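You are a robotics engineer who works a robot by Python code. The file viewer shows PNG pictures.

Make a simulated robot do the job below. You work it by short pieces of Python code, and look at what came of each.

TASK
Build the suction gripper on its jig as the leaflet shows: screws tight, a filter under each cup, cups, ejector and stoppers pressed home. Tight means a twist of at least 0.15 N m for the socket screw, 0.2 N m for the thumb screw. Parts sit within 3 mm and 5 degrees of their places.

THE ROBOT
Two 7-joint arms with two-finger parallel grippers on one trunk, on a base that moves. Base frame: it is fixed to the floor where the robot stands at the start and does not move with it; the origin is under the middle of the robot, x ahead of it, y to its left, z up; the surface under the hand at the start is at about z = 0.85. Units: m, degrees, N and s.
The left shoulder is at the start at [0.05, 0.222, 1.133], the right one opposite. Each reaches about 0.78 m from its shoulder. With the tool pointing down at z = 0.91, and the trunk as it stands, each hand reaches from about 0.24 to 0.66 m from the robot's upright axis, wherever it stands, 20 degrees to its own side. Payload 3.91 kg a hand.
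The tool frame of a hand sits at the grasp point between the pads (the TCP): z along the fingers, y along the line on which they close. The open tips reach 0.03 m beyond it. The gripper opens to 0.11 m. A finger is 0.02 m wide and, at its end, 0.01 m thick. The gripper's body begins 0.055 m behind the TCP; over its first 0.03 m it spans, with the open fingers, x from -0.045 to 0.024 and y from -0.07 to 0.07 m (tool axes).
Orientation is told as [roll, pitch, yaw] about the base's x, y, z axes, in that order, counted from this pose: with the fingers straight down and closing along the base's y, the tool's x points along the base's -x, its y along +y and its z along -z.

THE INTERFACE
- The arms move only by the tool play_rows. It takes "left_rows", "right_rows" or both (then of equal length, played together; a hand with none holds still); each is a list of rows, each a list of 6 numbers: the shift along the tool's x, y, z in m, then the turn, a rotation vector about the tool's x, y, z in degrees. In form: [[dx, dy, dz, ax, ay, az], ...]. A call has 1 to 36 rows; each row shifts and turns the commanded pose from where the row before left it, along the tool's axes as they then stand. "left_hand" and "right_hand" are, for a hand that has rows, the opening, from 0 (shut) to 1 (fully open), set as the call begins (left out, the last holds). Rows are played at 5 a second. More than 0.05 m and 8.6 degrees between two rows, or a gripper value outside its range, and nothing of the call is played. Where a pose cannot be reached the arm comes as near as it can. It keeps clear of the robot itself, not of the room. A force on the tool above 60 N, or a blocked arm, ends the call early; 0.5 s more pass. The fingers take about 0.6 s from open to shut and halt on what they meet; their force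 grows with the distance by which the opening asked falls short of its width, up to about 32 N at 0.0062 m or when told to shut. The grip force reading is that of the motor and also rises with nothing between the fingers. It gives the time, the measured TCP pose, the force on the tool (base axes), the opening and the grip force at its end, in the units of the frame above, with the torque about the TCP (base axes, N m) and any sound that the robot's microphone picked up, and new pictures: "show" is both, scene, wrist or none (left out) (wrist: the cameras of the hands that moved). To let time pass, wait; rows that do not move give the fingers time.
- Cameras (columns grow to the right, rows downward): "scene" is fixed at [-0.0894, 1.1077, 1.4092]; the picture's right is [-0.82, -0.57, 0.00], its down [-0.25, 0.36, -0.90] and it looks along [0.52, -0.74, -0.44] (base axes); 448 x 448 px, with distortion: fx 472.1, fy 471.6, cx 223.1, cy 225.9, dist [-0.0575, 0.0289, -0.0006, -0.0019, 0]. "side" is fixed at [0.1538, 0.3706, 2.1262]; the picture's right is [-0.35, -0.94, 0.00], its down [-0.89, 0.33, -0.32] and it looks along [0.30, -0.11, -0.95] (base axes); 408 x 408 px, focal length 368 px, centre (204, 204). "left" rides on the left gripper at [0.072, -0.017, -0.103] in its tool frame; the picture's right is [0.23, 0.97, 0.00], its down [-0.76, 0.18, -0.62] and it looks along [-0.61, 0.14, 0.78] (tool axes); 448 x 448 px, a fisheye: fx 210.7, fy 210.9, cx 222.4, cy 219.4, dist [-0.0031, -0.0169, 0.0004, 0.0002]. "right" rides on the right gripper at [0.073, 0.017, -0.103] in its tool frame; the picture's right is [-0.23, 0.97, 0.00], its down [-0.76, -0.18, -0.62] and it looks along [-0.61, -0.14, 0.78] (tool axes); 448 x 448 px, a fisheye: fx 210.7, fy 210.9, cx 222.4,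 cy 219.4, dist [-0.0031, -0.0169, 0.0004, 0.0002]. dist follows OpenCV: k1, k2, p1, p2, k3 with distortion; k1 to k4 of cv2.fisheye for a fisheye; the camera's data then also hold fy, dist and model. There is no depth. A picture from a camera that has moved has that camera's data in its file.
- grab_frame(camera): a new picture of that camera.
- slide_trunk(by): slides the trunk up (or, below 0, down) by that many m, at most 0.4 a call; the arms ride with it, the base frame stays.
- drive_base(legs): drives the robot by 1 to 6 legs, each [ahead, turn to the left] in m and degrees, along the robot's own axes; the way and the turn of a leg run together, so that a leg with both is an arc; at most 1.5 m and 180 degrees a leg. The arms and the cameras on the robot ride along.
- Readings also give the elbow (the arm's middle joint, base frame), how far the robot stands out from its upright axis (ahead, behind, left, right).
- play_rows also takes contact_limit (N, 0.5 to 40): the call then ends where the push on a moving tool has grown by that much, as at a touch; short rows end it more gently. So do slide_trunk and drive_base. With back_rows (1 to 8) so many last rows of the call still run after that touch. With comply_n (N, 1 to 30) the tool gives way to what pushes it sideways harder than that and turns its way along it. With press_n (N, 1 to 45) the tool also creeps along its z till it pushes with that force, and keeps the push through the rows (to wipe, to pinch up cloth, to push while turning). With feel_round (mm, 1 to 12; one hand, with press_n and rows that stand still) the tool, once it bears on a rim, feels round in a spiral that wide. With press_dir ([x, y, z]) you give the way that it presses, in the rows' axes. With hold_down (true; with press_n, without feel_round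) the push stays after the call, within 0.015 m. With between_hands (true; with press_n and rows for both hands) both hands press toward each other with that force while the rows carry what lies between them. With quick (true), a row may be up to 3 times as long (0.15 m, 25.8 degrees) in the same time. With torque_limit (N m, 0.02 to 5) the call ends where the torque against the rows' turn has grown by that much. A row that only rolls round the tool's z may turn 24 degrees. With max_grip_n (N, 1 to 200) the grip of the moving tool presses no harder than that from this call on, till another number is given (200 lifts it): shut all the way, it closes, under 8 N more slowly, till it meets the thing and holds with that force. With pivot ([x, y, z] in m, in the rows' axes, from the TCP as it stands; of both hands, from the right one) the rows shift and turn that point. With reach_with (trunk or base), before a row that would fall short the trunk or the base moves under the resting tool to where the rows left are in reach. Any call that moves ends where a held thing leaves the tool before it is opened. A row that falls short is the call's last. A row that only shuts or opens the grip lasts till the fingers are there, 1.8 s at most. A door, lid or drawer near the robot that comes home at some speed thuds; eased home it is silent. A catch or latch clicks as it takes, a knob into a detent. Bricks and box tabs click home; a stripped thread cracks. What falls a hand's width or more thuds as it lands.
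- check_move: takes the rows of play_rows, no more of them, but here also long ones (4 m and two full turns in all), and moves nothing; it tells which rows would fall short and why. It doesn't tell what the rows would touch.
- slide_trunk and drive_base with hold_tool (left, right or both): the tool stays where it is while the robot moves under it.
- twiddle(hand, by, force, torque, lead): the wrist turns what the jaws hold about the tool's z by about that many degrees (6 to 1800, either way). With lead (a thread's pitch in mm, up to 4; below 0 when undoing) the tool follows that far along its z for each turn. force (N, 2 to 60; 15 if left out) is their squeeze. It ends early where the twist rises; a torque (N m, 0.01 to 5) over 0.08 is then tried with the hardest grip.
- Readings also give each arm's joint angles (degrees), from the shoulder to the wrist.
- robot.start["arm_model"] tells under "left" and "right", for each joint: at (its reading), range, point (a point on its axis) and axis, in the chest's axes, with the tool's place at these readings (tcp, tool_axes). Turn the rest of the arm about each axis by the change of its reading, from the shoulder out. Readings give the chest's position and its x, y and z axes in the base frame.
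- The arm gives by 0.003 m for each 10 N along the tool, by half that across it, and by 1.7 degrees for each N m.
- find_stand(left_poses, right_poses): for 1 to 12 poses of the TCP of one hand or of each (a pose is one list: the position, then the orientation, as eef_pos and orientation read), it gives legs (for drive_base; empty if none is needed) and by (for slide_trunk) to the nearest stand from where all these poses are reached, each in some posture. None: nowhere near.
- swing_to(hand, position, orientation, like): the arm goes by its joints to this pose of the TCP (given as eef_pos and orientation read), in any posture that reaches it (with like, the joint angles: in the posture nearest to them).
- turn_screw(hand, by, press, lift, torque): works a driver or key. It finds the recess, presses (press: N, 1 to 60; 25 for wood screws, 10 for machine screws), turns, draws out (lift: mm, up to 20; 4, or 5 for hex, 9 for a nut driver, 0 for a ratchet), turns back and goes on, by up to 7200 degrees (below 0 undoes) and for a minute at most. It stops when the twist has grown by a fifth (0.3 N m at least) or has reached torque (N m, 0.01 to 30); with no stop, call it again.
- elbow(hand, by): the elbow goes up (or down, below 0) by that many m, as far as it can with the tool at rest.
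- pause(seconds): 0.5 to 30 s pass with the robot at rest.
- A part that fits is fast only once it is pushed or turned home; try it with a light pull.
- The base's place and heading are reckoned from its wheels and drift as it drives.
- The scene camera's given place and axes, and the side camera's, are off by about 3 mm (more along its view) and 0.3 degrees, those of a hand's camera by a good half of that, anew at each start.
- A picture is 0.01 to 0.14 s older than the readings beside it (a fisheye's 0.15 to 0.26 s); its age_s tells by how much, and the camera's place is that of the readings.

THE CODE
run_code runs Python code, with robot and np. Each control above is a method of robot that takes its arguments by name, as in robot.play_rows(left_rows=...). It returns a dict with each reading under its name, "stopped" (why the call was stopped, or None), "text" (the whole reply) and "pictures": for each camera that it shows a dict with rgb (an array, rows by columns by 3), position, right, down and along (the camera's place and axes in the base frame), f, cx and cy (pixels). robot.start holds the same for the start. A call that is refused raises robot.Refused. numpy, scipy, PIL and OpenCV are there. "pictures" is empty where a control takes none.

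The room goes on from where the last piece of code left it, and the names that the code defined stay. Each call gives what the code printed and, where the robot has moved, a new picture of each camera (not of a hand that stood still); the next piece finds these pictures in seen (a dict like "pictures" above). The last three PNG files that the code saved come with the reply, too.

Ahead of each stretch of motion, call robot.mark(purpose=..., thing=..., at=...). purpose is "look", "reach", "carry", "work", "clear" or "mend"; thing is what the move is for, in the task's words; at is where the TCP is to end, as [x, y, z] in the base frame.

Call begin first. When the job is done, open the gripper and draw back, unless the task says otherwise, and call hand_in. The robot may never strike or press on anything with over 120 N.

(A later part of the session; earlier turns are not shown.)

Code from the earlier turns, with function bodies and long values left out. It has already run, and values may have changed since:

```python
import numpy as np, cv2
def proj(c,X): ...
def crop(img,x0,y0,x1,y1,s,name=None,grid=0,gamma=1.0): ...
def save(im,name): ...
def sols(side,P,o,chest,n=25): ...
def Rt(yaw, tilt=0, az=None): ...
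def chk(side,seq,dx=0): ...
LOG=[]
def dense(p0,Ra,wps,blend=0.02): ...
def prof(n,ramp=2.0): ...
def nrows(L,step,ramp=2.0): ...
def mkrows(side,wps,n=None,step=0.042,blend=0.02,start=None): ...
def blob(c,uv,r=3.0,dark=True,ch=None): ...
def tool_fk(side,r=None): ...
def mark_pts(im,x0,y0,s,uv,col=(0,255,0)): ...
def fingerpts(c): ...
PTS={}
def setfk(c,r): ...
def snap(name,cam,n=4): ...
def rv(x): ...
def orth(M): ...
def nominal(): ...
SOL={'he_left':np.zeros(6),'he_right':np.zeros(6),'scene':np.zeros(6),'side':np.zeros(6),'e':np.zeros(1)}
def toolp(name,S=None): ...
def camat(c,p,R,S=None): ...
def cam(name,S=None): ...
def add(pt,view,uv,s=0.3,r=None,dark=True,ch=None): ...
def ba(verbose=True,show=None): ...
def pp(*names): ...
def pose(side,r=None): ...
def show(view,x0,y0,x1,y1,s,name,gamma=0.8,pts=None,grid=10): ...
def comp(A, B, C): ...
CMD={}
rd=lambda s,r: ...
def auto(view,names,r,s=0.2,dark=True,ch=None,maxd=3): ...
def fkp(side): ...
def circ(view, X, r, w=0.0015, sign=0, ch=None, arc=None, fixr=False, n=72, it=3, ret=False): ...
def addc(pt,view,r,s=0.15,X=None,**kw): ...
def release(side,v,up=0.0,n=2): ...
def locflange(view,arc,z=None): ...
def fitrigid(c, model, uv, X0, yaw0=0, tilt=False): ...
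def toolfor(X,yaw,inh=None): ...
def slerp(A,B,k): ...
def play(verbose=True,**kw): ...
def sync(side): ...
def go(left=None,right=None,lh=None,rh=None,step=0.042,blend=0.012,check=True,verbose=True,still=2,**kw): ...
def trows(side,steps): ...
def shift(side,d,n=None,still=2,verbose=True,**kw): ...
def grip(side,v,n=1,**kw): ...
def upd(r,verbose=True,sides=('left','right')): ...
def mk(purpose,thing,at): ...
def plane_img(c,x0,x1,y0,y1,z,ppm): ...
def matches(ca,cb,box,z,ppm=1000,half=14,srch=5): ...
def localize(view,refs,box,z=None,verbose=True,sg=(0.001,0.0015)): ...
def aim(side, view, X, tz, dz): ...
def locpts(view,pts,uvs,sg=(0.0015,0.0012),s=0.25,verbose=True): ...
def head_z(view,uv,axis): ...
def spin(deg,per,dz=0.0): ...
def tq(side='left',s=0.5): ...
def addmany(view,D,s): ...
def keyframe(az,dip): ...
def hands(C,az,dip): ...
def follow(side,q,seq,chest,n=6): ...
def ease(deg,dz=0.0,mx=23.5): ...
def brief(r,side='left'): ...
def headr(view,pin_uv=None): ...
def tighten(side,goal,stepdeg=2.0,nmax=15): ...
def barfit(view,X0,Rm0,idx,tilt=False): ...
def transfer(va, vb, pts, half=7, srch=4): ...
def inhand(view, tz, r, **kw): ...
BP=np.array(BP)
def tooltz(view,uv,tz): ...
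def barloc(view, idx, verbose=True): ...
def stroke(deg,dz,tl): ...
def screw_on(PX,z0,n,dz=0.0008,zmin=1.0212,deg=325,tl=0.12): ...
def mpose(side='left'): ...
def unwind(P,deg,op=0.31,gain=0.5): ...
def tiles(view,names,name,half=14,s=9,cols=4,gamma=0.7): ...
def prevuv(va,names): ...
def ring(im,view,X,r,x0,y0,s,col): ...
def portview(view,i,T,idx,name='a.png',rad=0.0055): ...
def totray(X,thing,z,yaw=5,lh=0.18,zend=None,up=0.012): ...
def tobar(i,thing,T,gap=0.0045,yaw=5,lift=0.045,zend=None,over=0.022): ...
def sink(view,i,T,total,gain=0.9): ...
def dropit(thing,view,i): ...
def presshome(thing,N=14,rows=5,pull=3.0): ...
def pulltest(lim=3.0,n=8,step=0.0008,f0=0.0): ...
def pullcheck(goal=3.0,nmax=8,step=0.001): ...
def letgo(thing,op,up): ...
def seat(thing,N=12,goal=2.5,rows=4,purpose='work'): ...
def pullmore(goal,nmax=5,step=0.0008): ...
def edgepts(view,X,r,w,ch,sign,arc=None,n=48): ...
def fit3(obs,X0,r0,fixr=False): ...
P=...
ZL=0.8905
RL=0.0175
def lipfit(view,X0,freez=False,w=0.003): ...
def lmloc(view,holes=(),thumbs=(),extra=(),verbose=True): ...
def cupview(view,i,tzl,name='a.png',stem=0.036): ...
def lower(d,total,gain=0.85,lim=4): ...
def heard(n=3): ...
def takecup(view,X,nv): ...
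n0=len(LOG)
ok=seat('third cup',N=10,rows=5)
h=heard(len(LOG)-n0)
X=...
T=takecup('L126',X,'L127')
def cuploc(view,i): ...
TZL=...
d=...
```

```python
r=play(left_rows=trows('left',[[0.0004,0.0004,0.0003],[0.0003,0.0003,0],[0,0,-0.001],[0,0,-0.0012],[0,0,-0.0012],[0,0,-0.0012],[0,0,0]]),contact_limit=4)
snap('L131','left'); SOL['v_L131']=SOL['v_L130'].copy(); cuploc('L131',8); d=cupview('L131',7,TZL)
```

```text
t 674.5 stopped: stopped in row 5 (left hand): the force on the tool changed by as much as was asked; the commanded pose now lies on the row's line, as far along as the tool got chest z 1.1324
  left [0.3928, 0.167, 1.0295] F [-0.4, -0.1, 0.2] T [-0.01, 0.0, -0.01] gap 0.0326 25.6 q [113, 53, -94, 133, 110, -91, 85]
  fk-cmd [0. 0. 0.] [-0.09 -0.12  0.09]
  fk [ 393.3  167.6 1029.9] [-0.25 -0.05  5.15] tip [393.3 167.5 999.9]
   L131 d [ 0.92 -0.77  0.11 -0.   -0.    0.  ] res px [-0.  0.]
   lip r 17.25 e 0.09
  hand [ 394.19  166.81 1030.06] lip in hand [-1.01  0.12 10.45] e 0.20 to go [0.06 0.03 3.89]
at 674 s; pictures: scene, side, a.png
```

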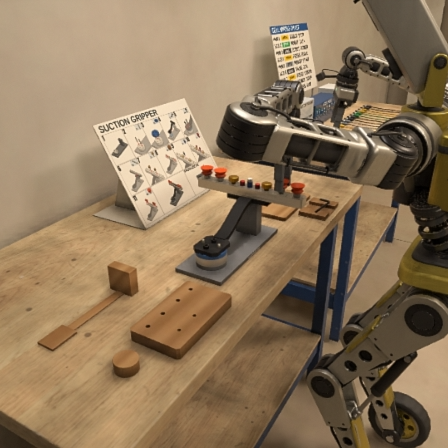

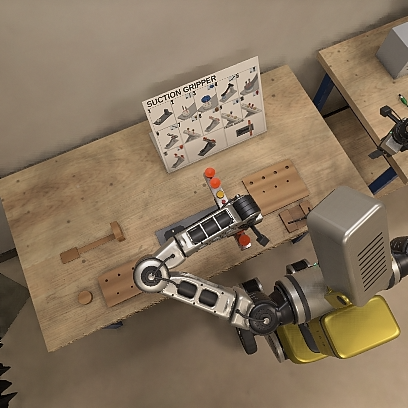

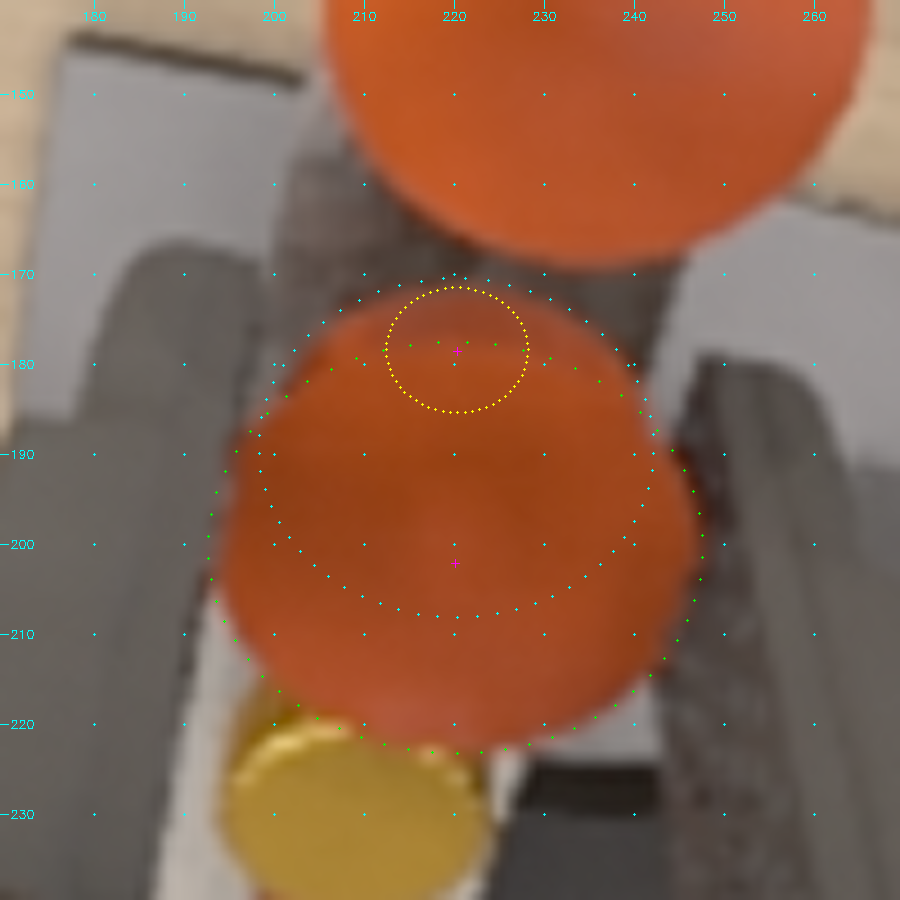

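```python
mk('work','fourth cup',pose('left')[0]-[0,0,0.004])
r=play(True,left_rows=[[0.]*6]*5,press_n=8); print(r['left_mean force'])
snap('L132','left'); SOL['v_L132']=SOL['v_L131'].copy(); cuploc('L132',8); d=cupview('L132',7,TZL)
snap('scene16','scene'); u=proj(cam('scene16'),BP[7])[0].astype(int)
show('scene16',u[0]-30,u[1]-30,u[0]+35,u[1]+15,14,'b.png',pts=[])
```

```text
t 675.6 stopped: None chest z 1.1324
  left [0.3931, 0.1669, 1.0293] F [0.5, 0.0, 8.3] T [0.07, 0.0, 0.0] gap 0.0326 25.4 q [113, 53, -94, 133, 110, -91, 85]
  fk-cmd [0. 0. 0.] [-0.02 -0.1   0.07]
  fk [ 393.3  167.6 1029.2] [-0.2  -0.07  5.15] tip [393.3 167.5 999.2]
[-0.97, -0.02, 7.28]
   L132 d [ 1.3  -0.83  0.16 -0.   -0.    0.  ] res px [-0.  0.]
   lip r 17.19 e 0.10
  hand [ 394.6   166.79 1029.39] lip in hand [-0.92  0.19 10.45] e 0.24 to go [-0.27 -0.04  4.56]
at 676 s; pictures: scene, side, a.png, b.png
```

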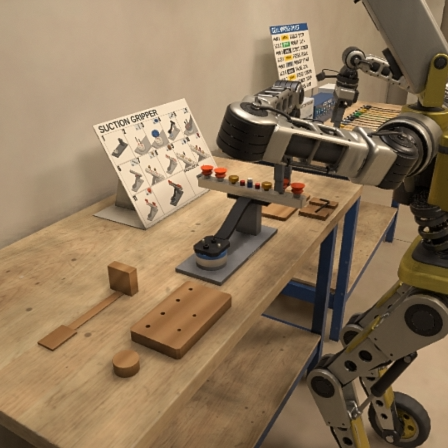

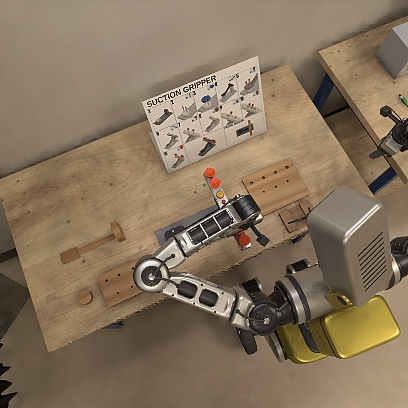

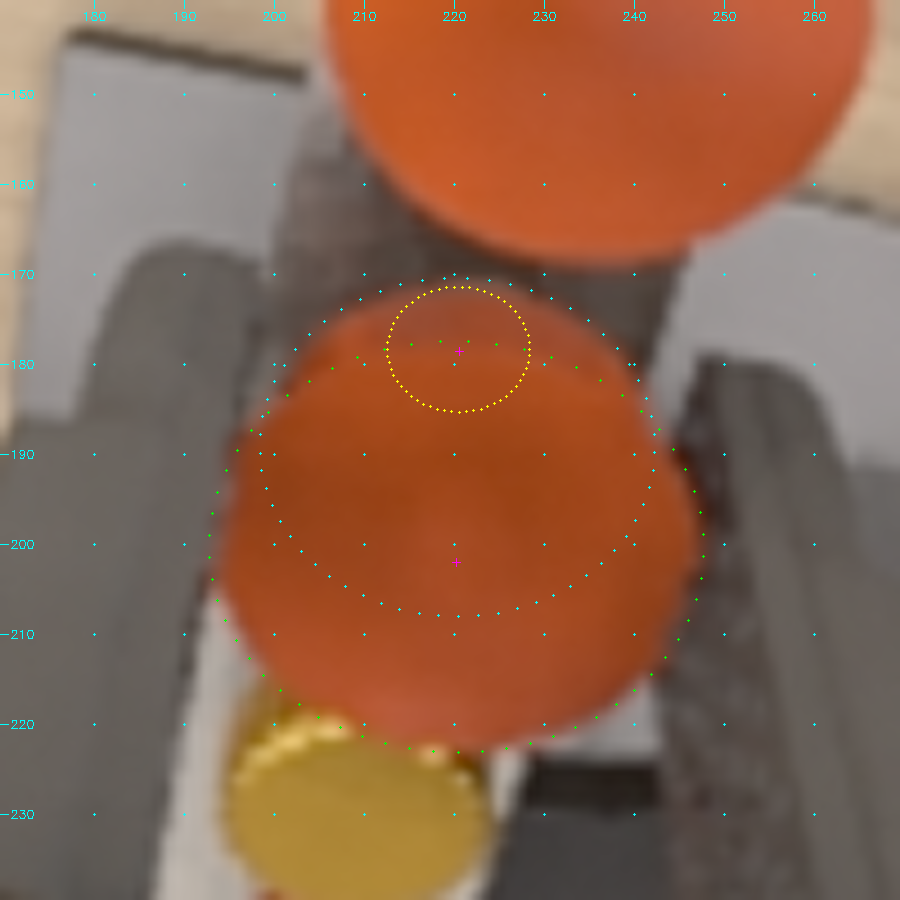

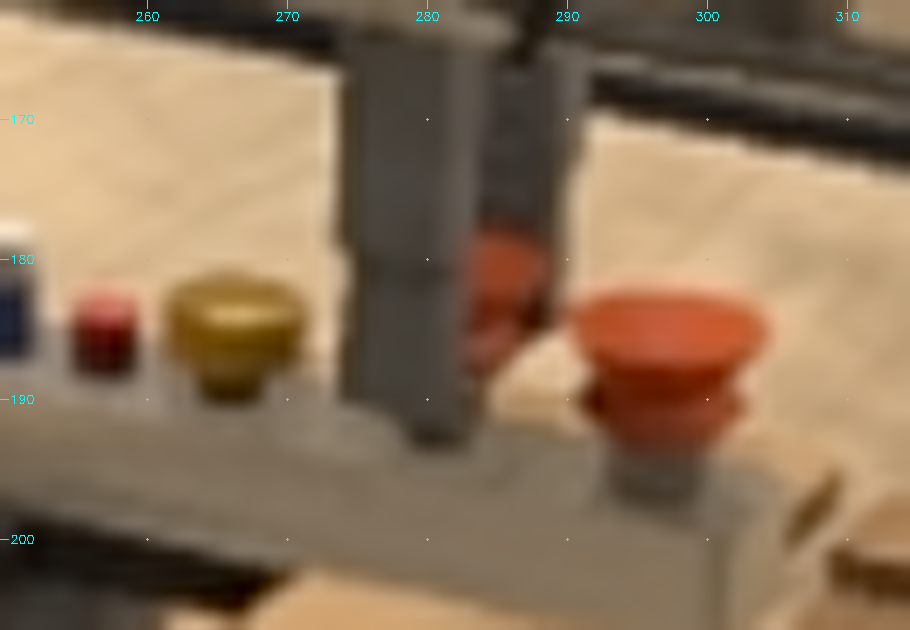

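```python
r=play(True,left_rows=[[0.]*6]*3,press_n=10,feel_round=2); print(r.get('left_mean force'))
snap('L133','left'); SOL['v_L133']=SOL['v_L132'].copy(); cuploc('L133',8); d=cupview('L133',7,TZL)
```

```text
t 678.7 stopped: stopped in row 3 (left hand): it sank and bears again, or is held from two sides; the commanded pose is now the measured one chest z 1.1322
  left [0.3921, 0.1672, 1.0254] F [0.9, 0.4, 0.5] T [-0.02, -0.05, -0.01] gap 0.0326 25.6 q [112, 54, -94, 134, 109, -89, 84]
  > the left tool went since the first touch: [-0.0003, 0.0004, -0.0043]
  > heard: snap
  fk-cmd [0. 0. 0.] [0. 0. 0.]
  fk [ 393.3  168.  1025.1] [-1.85 -0.55  4.96] tip [393.6 167.1 995.2]
[0.2, 0.18, 6.92]
   L133 d [ 1.05 -0.93  0.15 -0.   -0.    0.  ] res px [-0.  0.]
   lip r 17.21 e 0.08
  hand [ 394.32  167.11 1025.29] lip in hand [-1.16 -0.02 10.46] e 0.20 to go [-0.75  1.12  8.62]
at 679 s; pictures: scene, left, side, a.png
```

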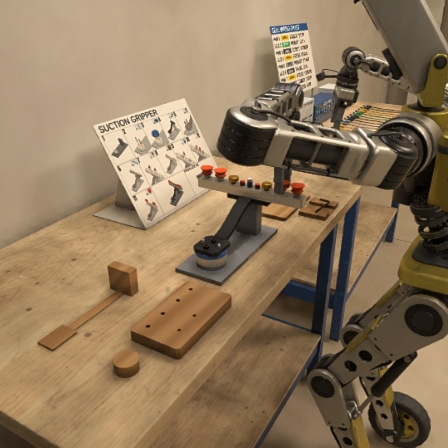

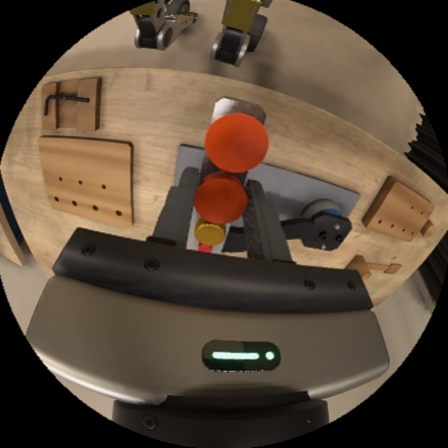

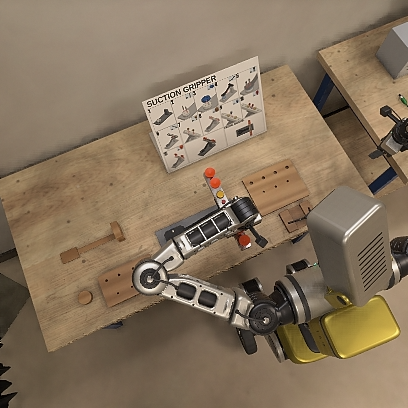

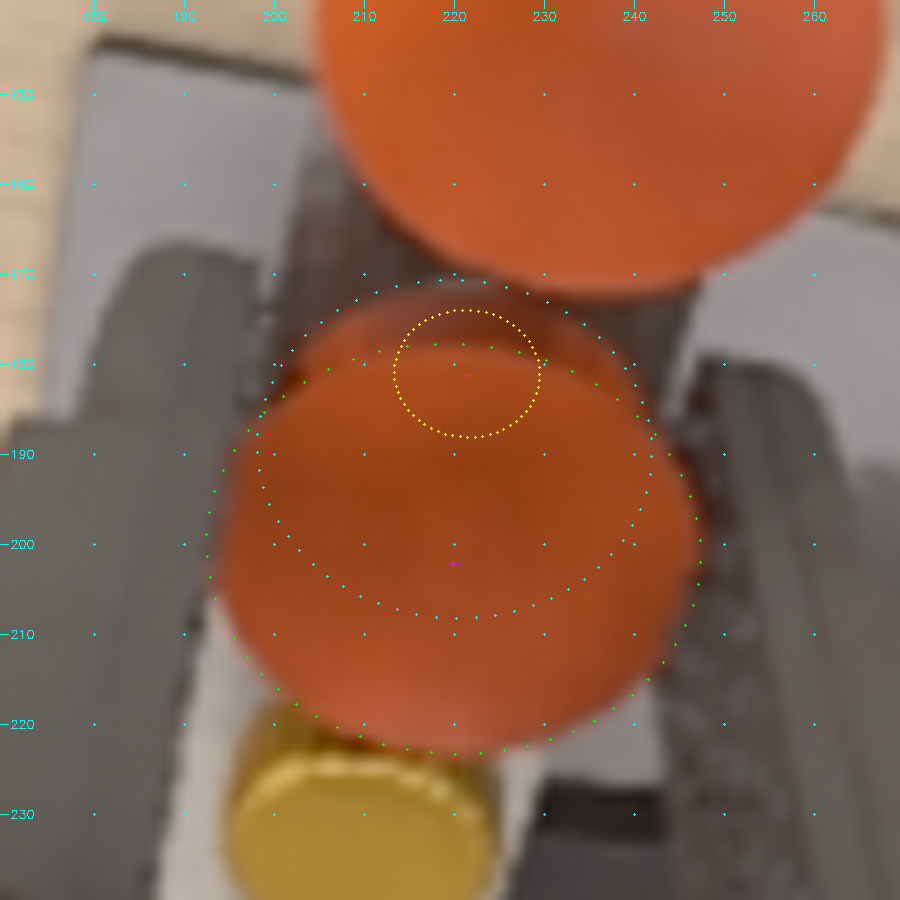

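```python
z0=mpose()[0][2]; s=0.0008
for i in range(5):
    r=play(False,left_rows=trows('left',[[0,0,s]]+[[0,0,0]]*2)); f=r['left_mean force'][2]; dz=mpose()[0][2]-z0
    print('up %.1f'%(s*1000),r['left_mean force'],r['left_ft_torque'],'dz %.1f'%(dz*1000),heard(1))
    if f<-2.1 or heard(1) or dz>0.003: break
    s=max((f+2.5)/3600,0.0005)
```

```text
up 0.8 [0.21, -0.41, -2.81] [0.0, -0.02, -0.02] dz 0.0 []
at 679 s; pictures: scene, side
```

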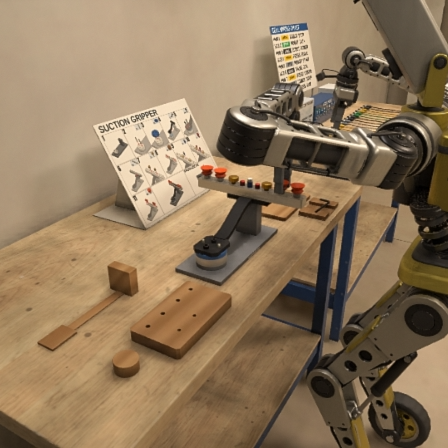

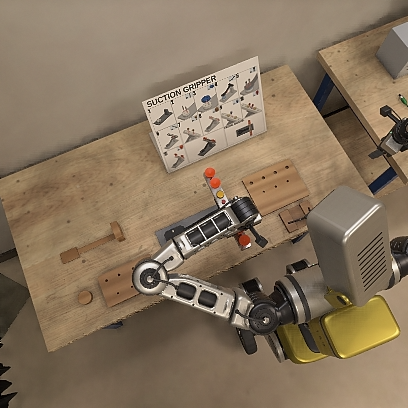

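```python
letgo('fourth cup',0.5,0.04); print(heard())
p,R=CMD['left']; E=np.array([0.415,0.215,1.135]); mk('clear','suction gripper',E)
r=go(left=[(p+[0,0,0.035],Rt(5)),(E,Rt(-20))],blend=0.02,lh=1.0,max_grip_n=200)
snap('L134','left'); snap('scene17','scene'); snap('side9','side')
show('scene17',165,140,320,290,7,'a.png',0.8,pts=[],grid=0)
show('side9',150,140,330,270,6,'b.png',0.8,pts=[],grid=0)
save(crop(cam('L134'),0,0,448,300,2.5,None,0,0.8),'c.png')
```

```text
[]
t 682.8 stopped: None chest z 1.1321
  left [0.416, 0.2148, 1.1351] F [-0.3, -0.9, -0.2] T [-0.04, 0.03, 0.0] gap 0.1095 0.1 q [120, 56, -83, 118, 120, -108, 48]
  fk-cmd [ 1.5  1.3 -0.3] [ 0.12 -0.06  0.12]
  fk [ 416.5  216.3 1134.7] [  0.13  -0.02 -19.88] tip [ 416.5  216.4 1104.7]
at 683 s; pictures: scene, left, side, a.png, b.png, c.png
```

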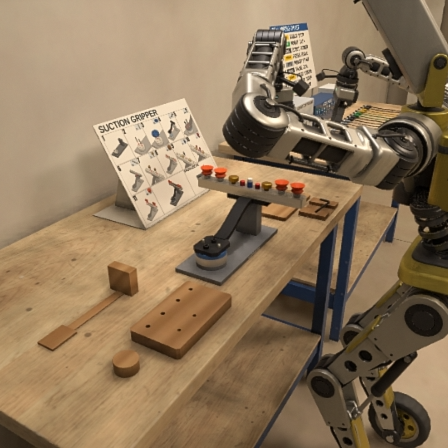

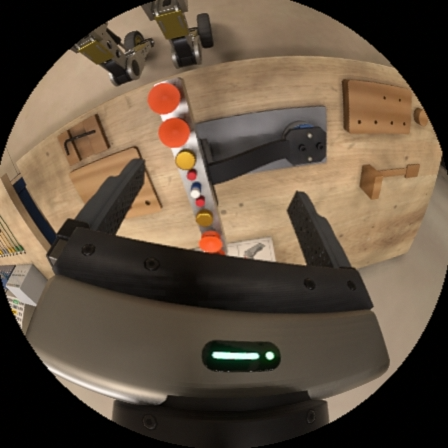

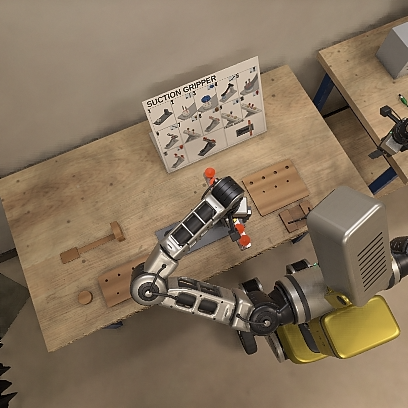

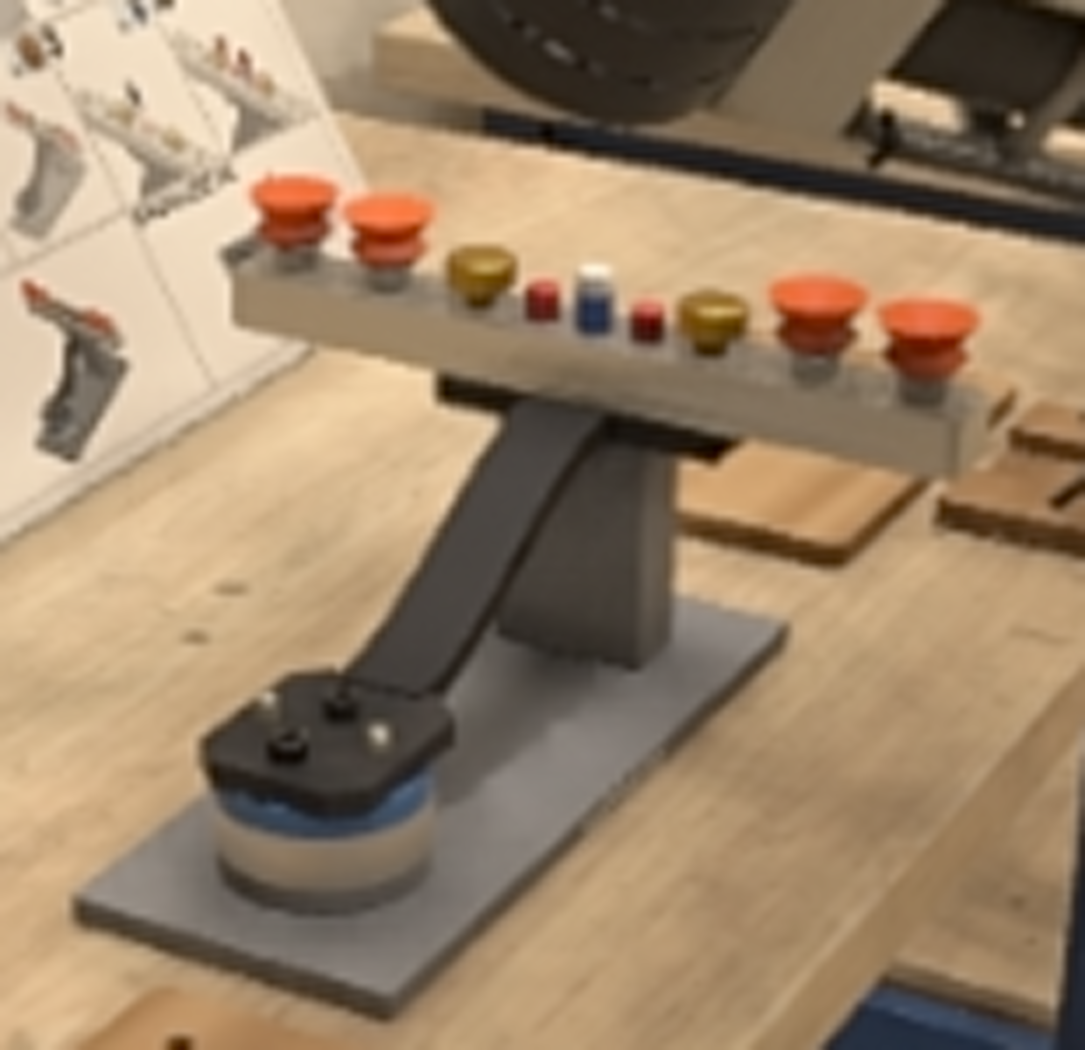

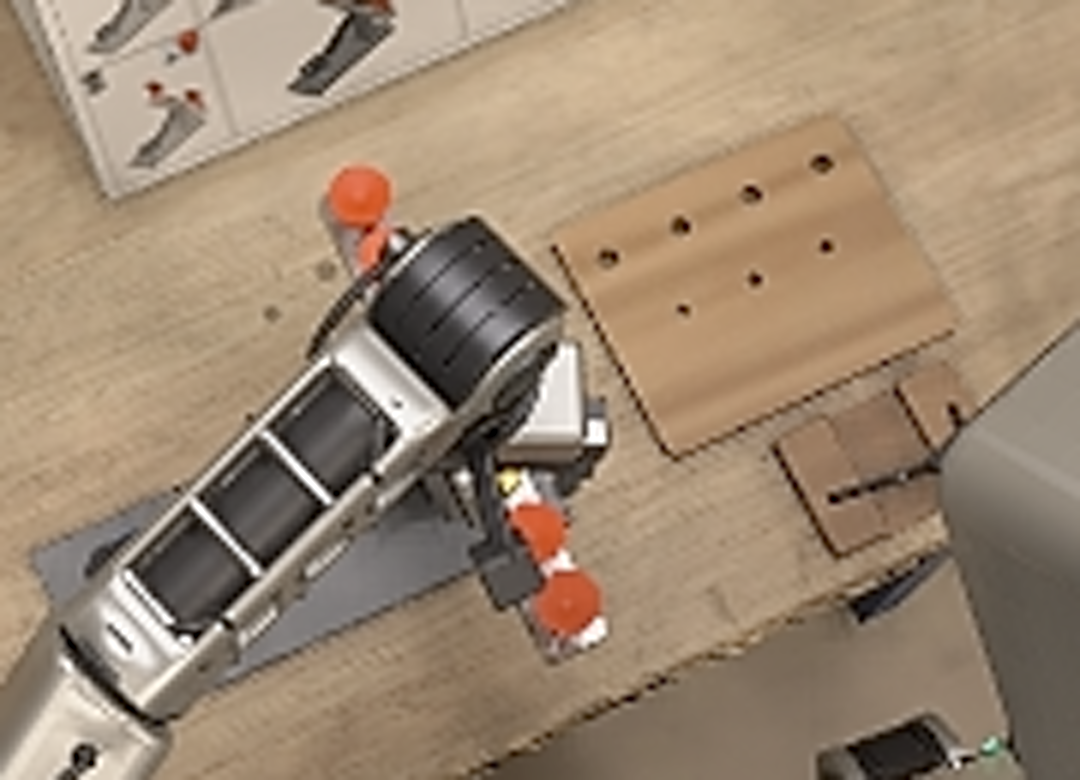

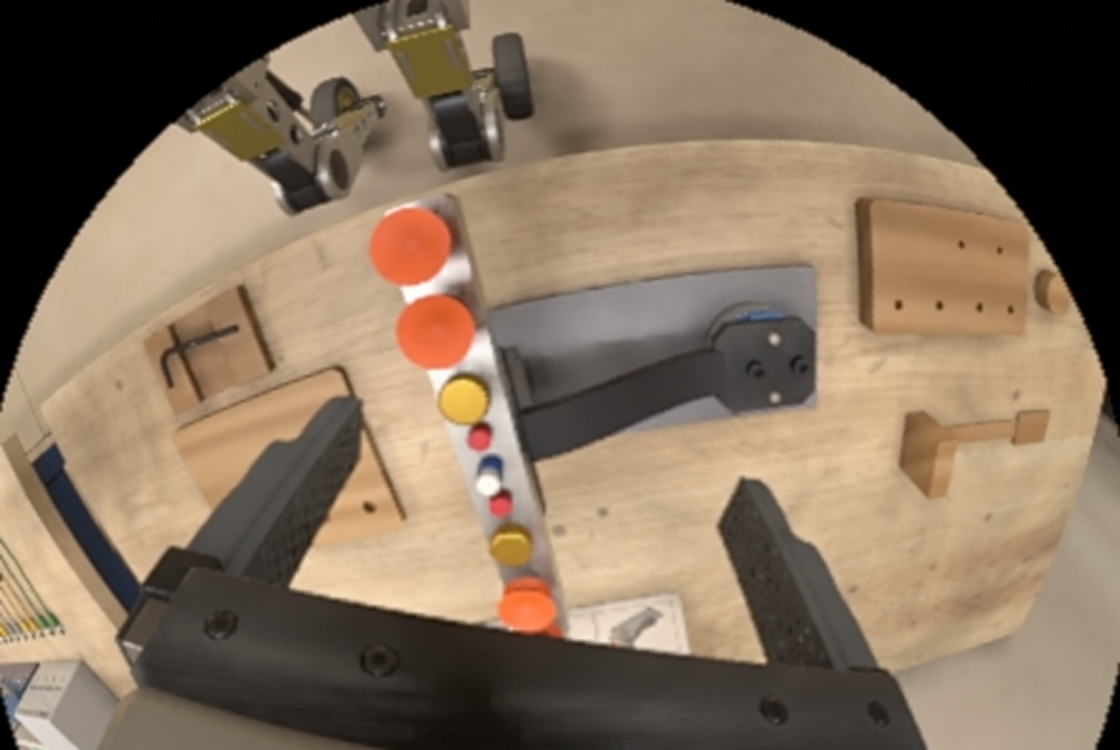

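```python
E=np.array([0.36,0.43,1.15]); mk('clear','suction gripper',E)
r=go(left=[(E,Rt(-10))])
snap('side10','side'); snap('scene18','scene')
print([(r_['time_s'],l) for r_ in LOG if r_['time_s']>590 for l in r_['text'].split('\n') if 'heard' in l])
obsv=['scene17','side10']
for i in (0,1,7,8):
    X0=BP[i]+[0,0,0.0287]; obs=[]
    for v in obsv+(['L134'] if i>1 else []):
        c=cam(v); d=c['position']-X0; az=np.degrees(np.arctan2(d[1],d[0]))
        obs.append((v,edgepts(v,X0,RL,0.005,[1,-1,0],-1,arc=[(az+80,az+280)] if v.startswith('scene') else None)))
    X,r_,e=fit3(obs,X0,RL,True); print(i,((X-X0)*1000).round(1),'e %.2f'%e)
P=[BP[i]+[0,0,h] for i,h in zip(range(9),[0.0287,0.0287,0.0175,0.0107,0.021,0.0107,0.0175,0.0287,0.0287])]
show('side10',150,150,270,265,8,'a.png',0.8,pts=P,grid=0)
show('scene17',190,155,310,215,10,'b.png',0.8,pts=P,grid=0)
```

```text
Traceback (most recent call last):
  File "code210", line 2, in <module>
    r=go(left=[(E,Rt(-10))])
RuntimeError: NOT MOVED: left hand would fall short: row 6, 7, 8 (row 6: joint 1, 6 at its end (1 is at the shoulder); short by 0.035 m and 2.0 degrees; another posture of the arm reaches the last pose; with reach_with the robot looks for a place from which the rows are in reach)
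at 683 s; pictures: scene, side
```

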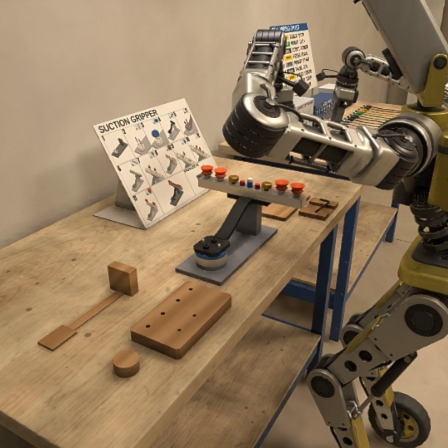

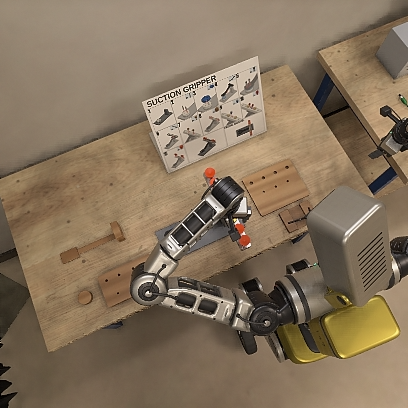

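```python
E=np.array([0.40,0.44,1.09]); mk('clear','suction gripper',E)
r=go(left=[(np.array([0.41,0.32,1.125]),Rt(-10)),(E,Rt(0))],blend=0.03)
snap('side10','side'); snap('scene18','scene')
print([(r_['time_s'],l) for r_ in LOG if r_['time_s']>590 for l in r_['text'].split('\n') if 'heard' in l])
obsv=['scene17','side10']
for i in (0,1,7,8):
    X0=BP[i]+[0,0,0.0287]; obs=[]
    for v in obsv:
        c=cam(v); d=c['position']-X0; az=np.degrees(np.arctan2(d[1],d[0]))
        obs.append((v,edgepts(v,X0,RL,0.005,[1,-1,0],-1,arc=[(az+80,az+280)] if v.startswith('scene') else None)))
    X,r_,e=fit3(obs,X0,RL,True); print(i,((X-X0)*1000).round(1),'e %.2f'%e)
P=[BP[i]+[0,0,h] for i,h in zip(range(9),[0.0287,0.0287,0.0175,0.0107,0.021,0.0107,0.0175,0.0287,0.0287])]
show('side10',150,150,270,265,8,'a.png',0.8,pts=P,grid=0)
show('scene17',190,155,310,215,10,'b.png',0.8,pts=P,grid=0)
print(r['right_eef_pos'],r['right_finger_gap'])
```

```text
Traceback (most recent call last):
  File "code211", line 2, in <module>
    r=go(left=[(np.array([0.41,0.32,1.125]),Rt(-10)),(E,Rt(0))],blend=0.03)
RuntimeError: NOT MOVED: left hand would fall short: row 7, 8 (row 7: joint 1, 6 at its end (1 is at the shoulder); short by 0.01 m and 1.0 degrees; another posture of the arm reaches the last pose; with reach_with the robot looks for a place from which the rows are in reach)
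at 683 s; pictures: scene, side
```

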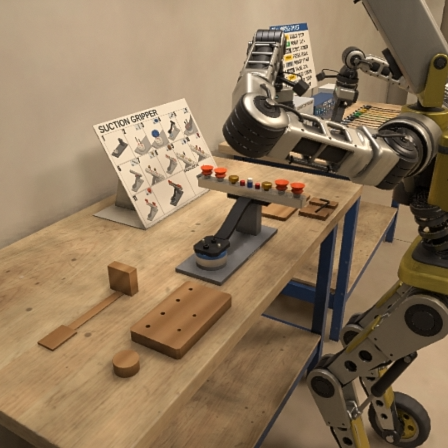

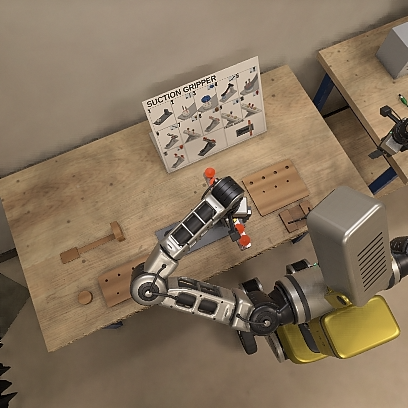

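```python
for E in [np.array([0.41,0.37,1.105]),np.array([0.415,0.35,1.11]),np.array([0.42,0.33,1.12])]:
    t=chk('left',[(E,Rt(-5))]); print(E,t[:80])
    if 'every row' in t: break
mk('clear','suction gripper',E)
r=go(left=[(E,Rt(-5))])
snap('side10','side'); snap('scene18','scene')
print([(r_['time_s'],l) for r_ in LOG if r_['time_s']>590 for l in r_['text'].split('\n') if 'heard' in l])
obsv=['scene17','side10']
for i in (0,1,7,8):
    X0=BP[i]+[0,0,0.0287]; obs=[]
    for v in obsv:
        c=cam(v); d=c['position']-X0; az=np.degrees(np.arctan2(d[1],d[0]))
        obs.append((v,edgepts(v,X0,RL,0.005,[1,-1,0],-1,arc=[(az+80,az+280)] if v.startswith('scene') else None)))
    X,r_,e=fit3(obs,X0,RL,True); print(i,((X-X0)*1000).round(1),'e %.2f'%e)
P=[BP[i]+[0,0,h] for i,h in zip(range(9),[0.0287,0.0287,0.0175,0.0107,0.021,0.0107,0.0175,0.0287,0.0287])]
show('side10',150,150,270,265,8,'a.png',0.8,pts=P,grid=0)
show('scene17',190,155,310,215,10,'b.png',0.8,pts=P,grid=0)
print(r['right_eef_pos'],r['right_finger_gap'])
```

```text
[0.41  0.37  1.105] every row is in reach
t 684.7 stopped: None chest z 1.1325
  left [0.4068, 0.3685, 1.1046] F [-0.3, -0.4, -0.1] T [0.02, -0.02, 0.02] gap 0.1095 0.0 q [120, 82, -88, 116, 109, -116, 34]
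  fk-cmd [-2.8  0.1 -0.6] [-0.04  0.16  0.09]
  fk [ 407.2  370.1 1104.4] [-0.05  0.16 -4.91] tip [ 407.1  370.1 1074.4]
[(599.2, 'heard: snap'), (615.8, 'heard: snap'), (635.9, 'heard: snap'), (654.6, 'heard: snap'), (678.7, 'heard: snap')]
0 [-0.8 -1.2 -0.5] e 0.67
1 [-1.5 -1.2 -0.7] e 0.55
7 [-1.3 -0.7 -0.8] e 0.53
8 [-1.7 -1.  -1.4] e 0.43
[0.4792, -0.361, 1.0612] 0.0609
at 685 s; pictures: scene, left, side, a.png, b.png
```

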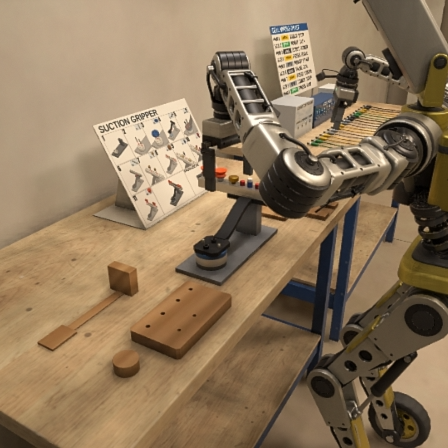

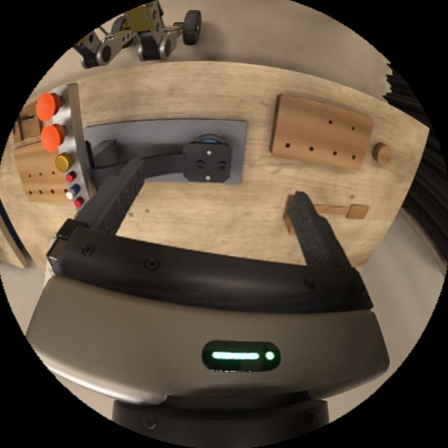

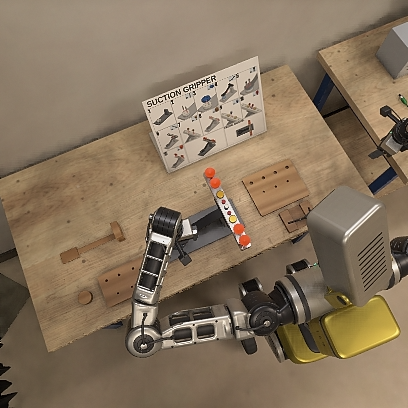

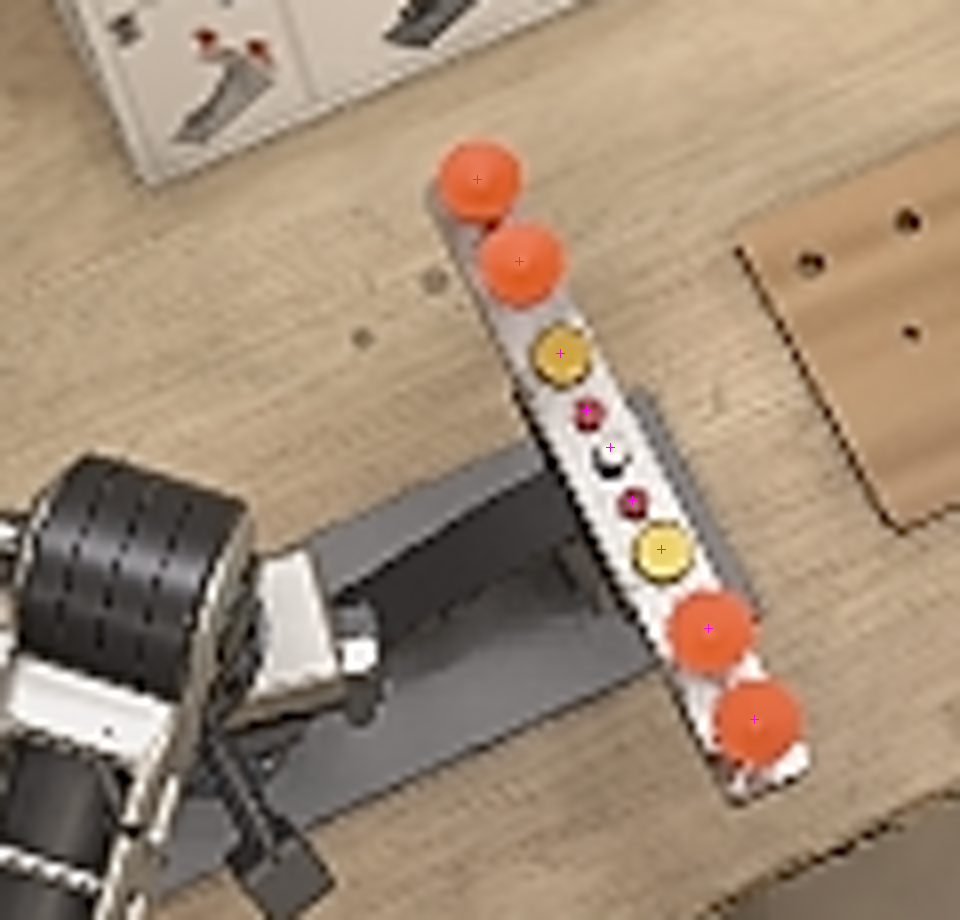

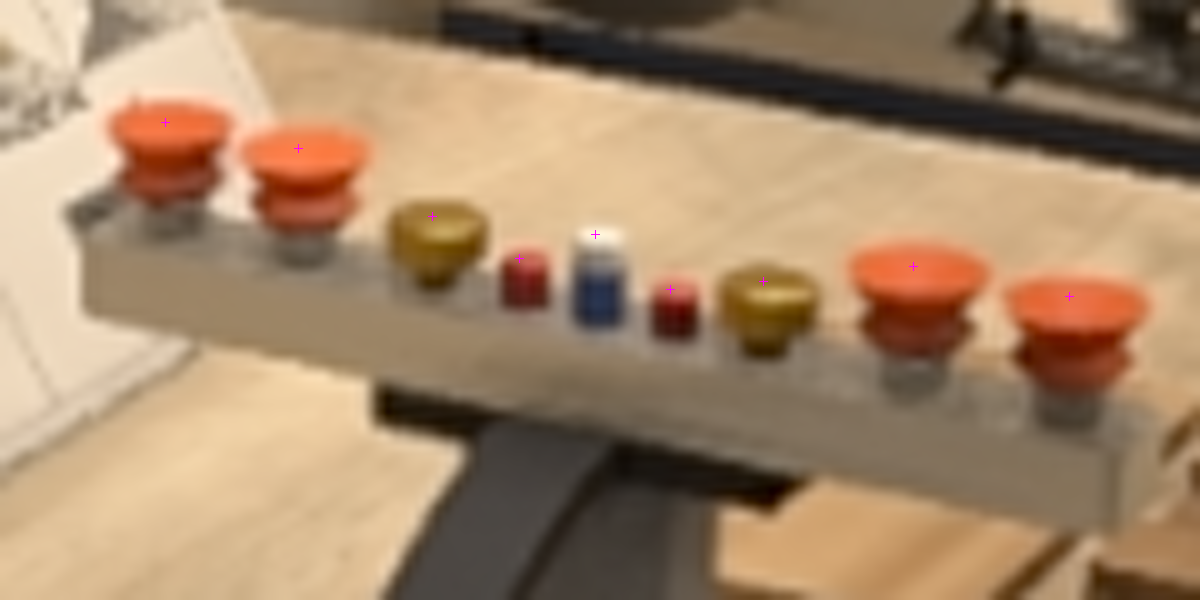

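Request:
hand_in()

```text
Handed in.
```

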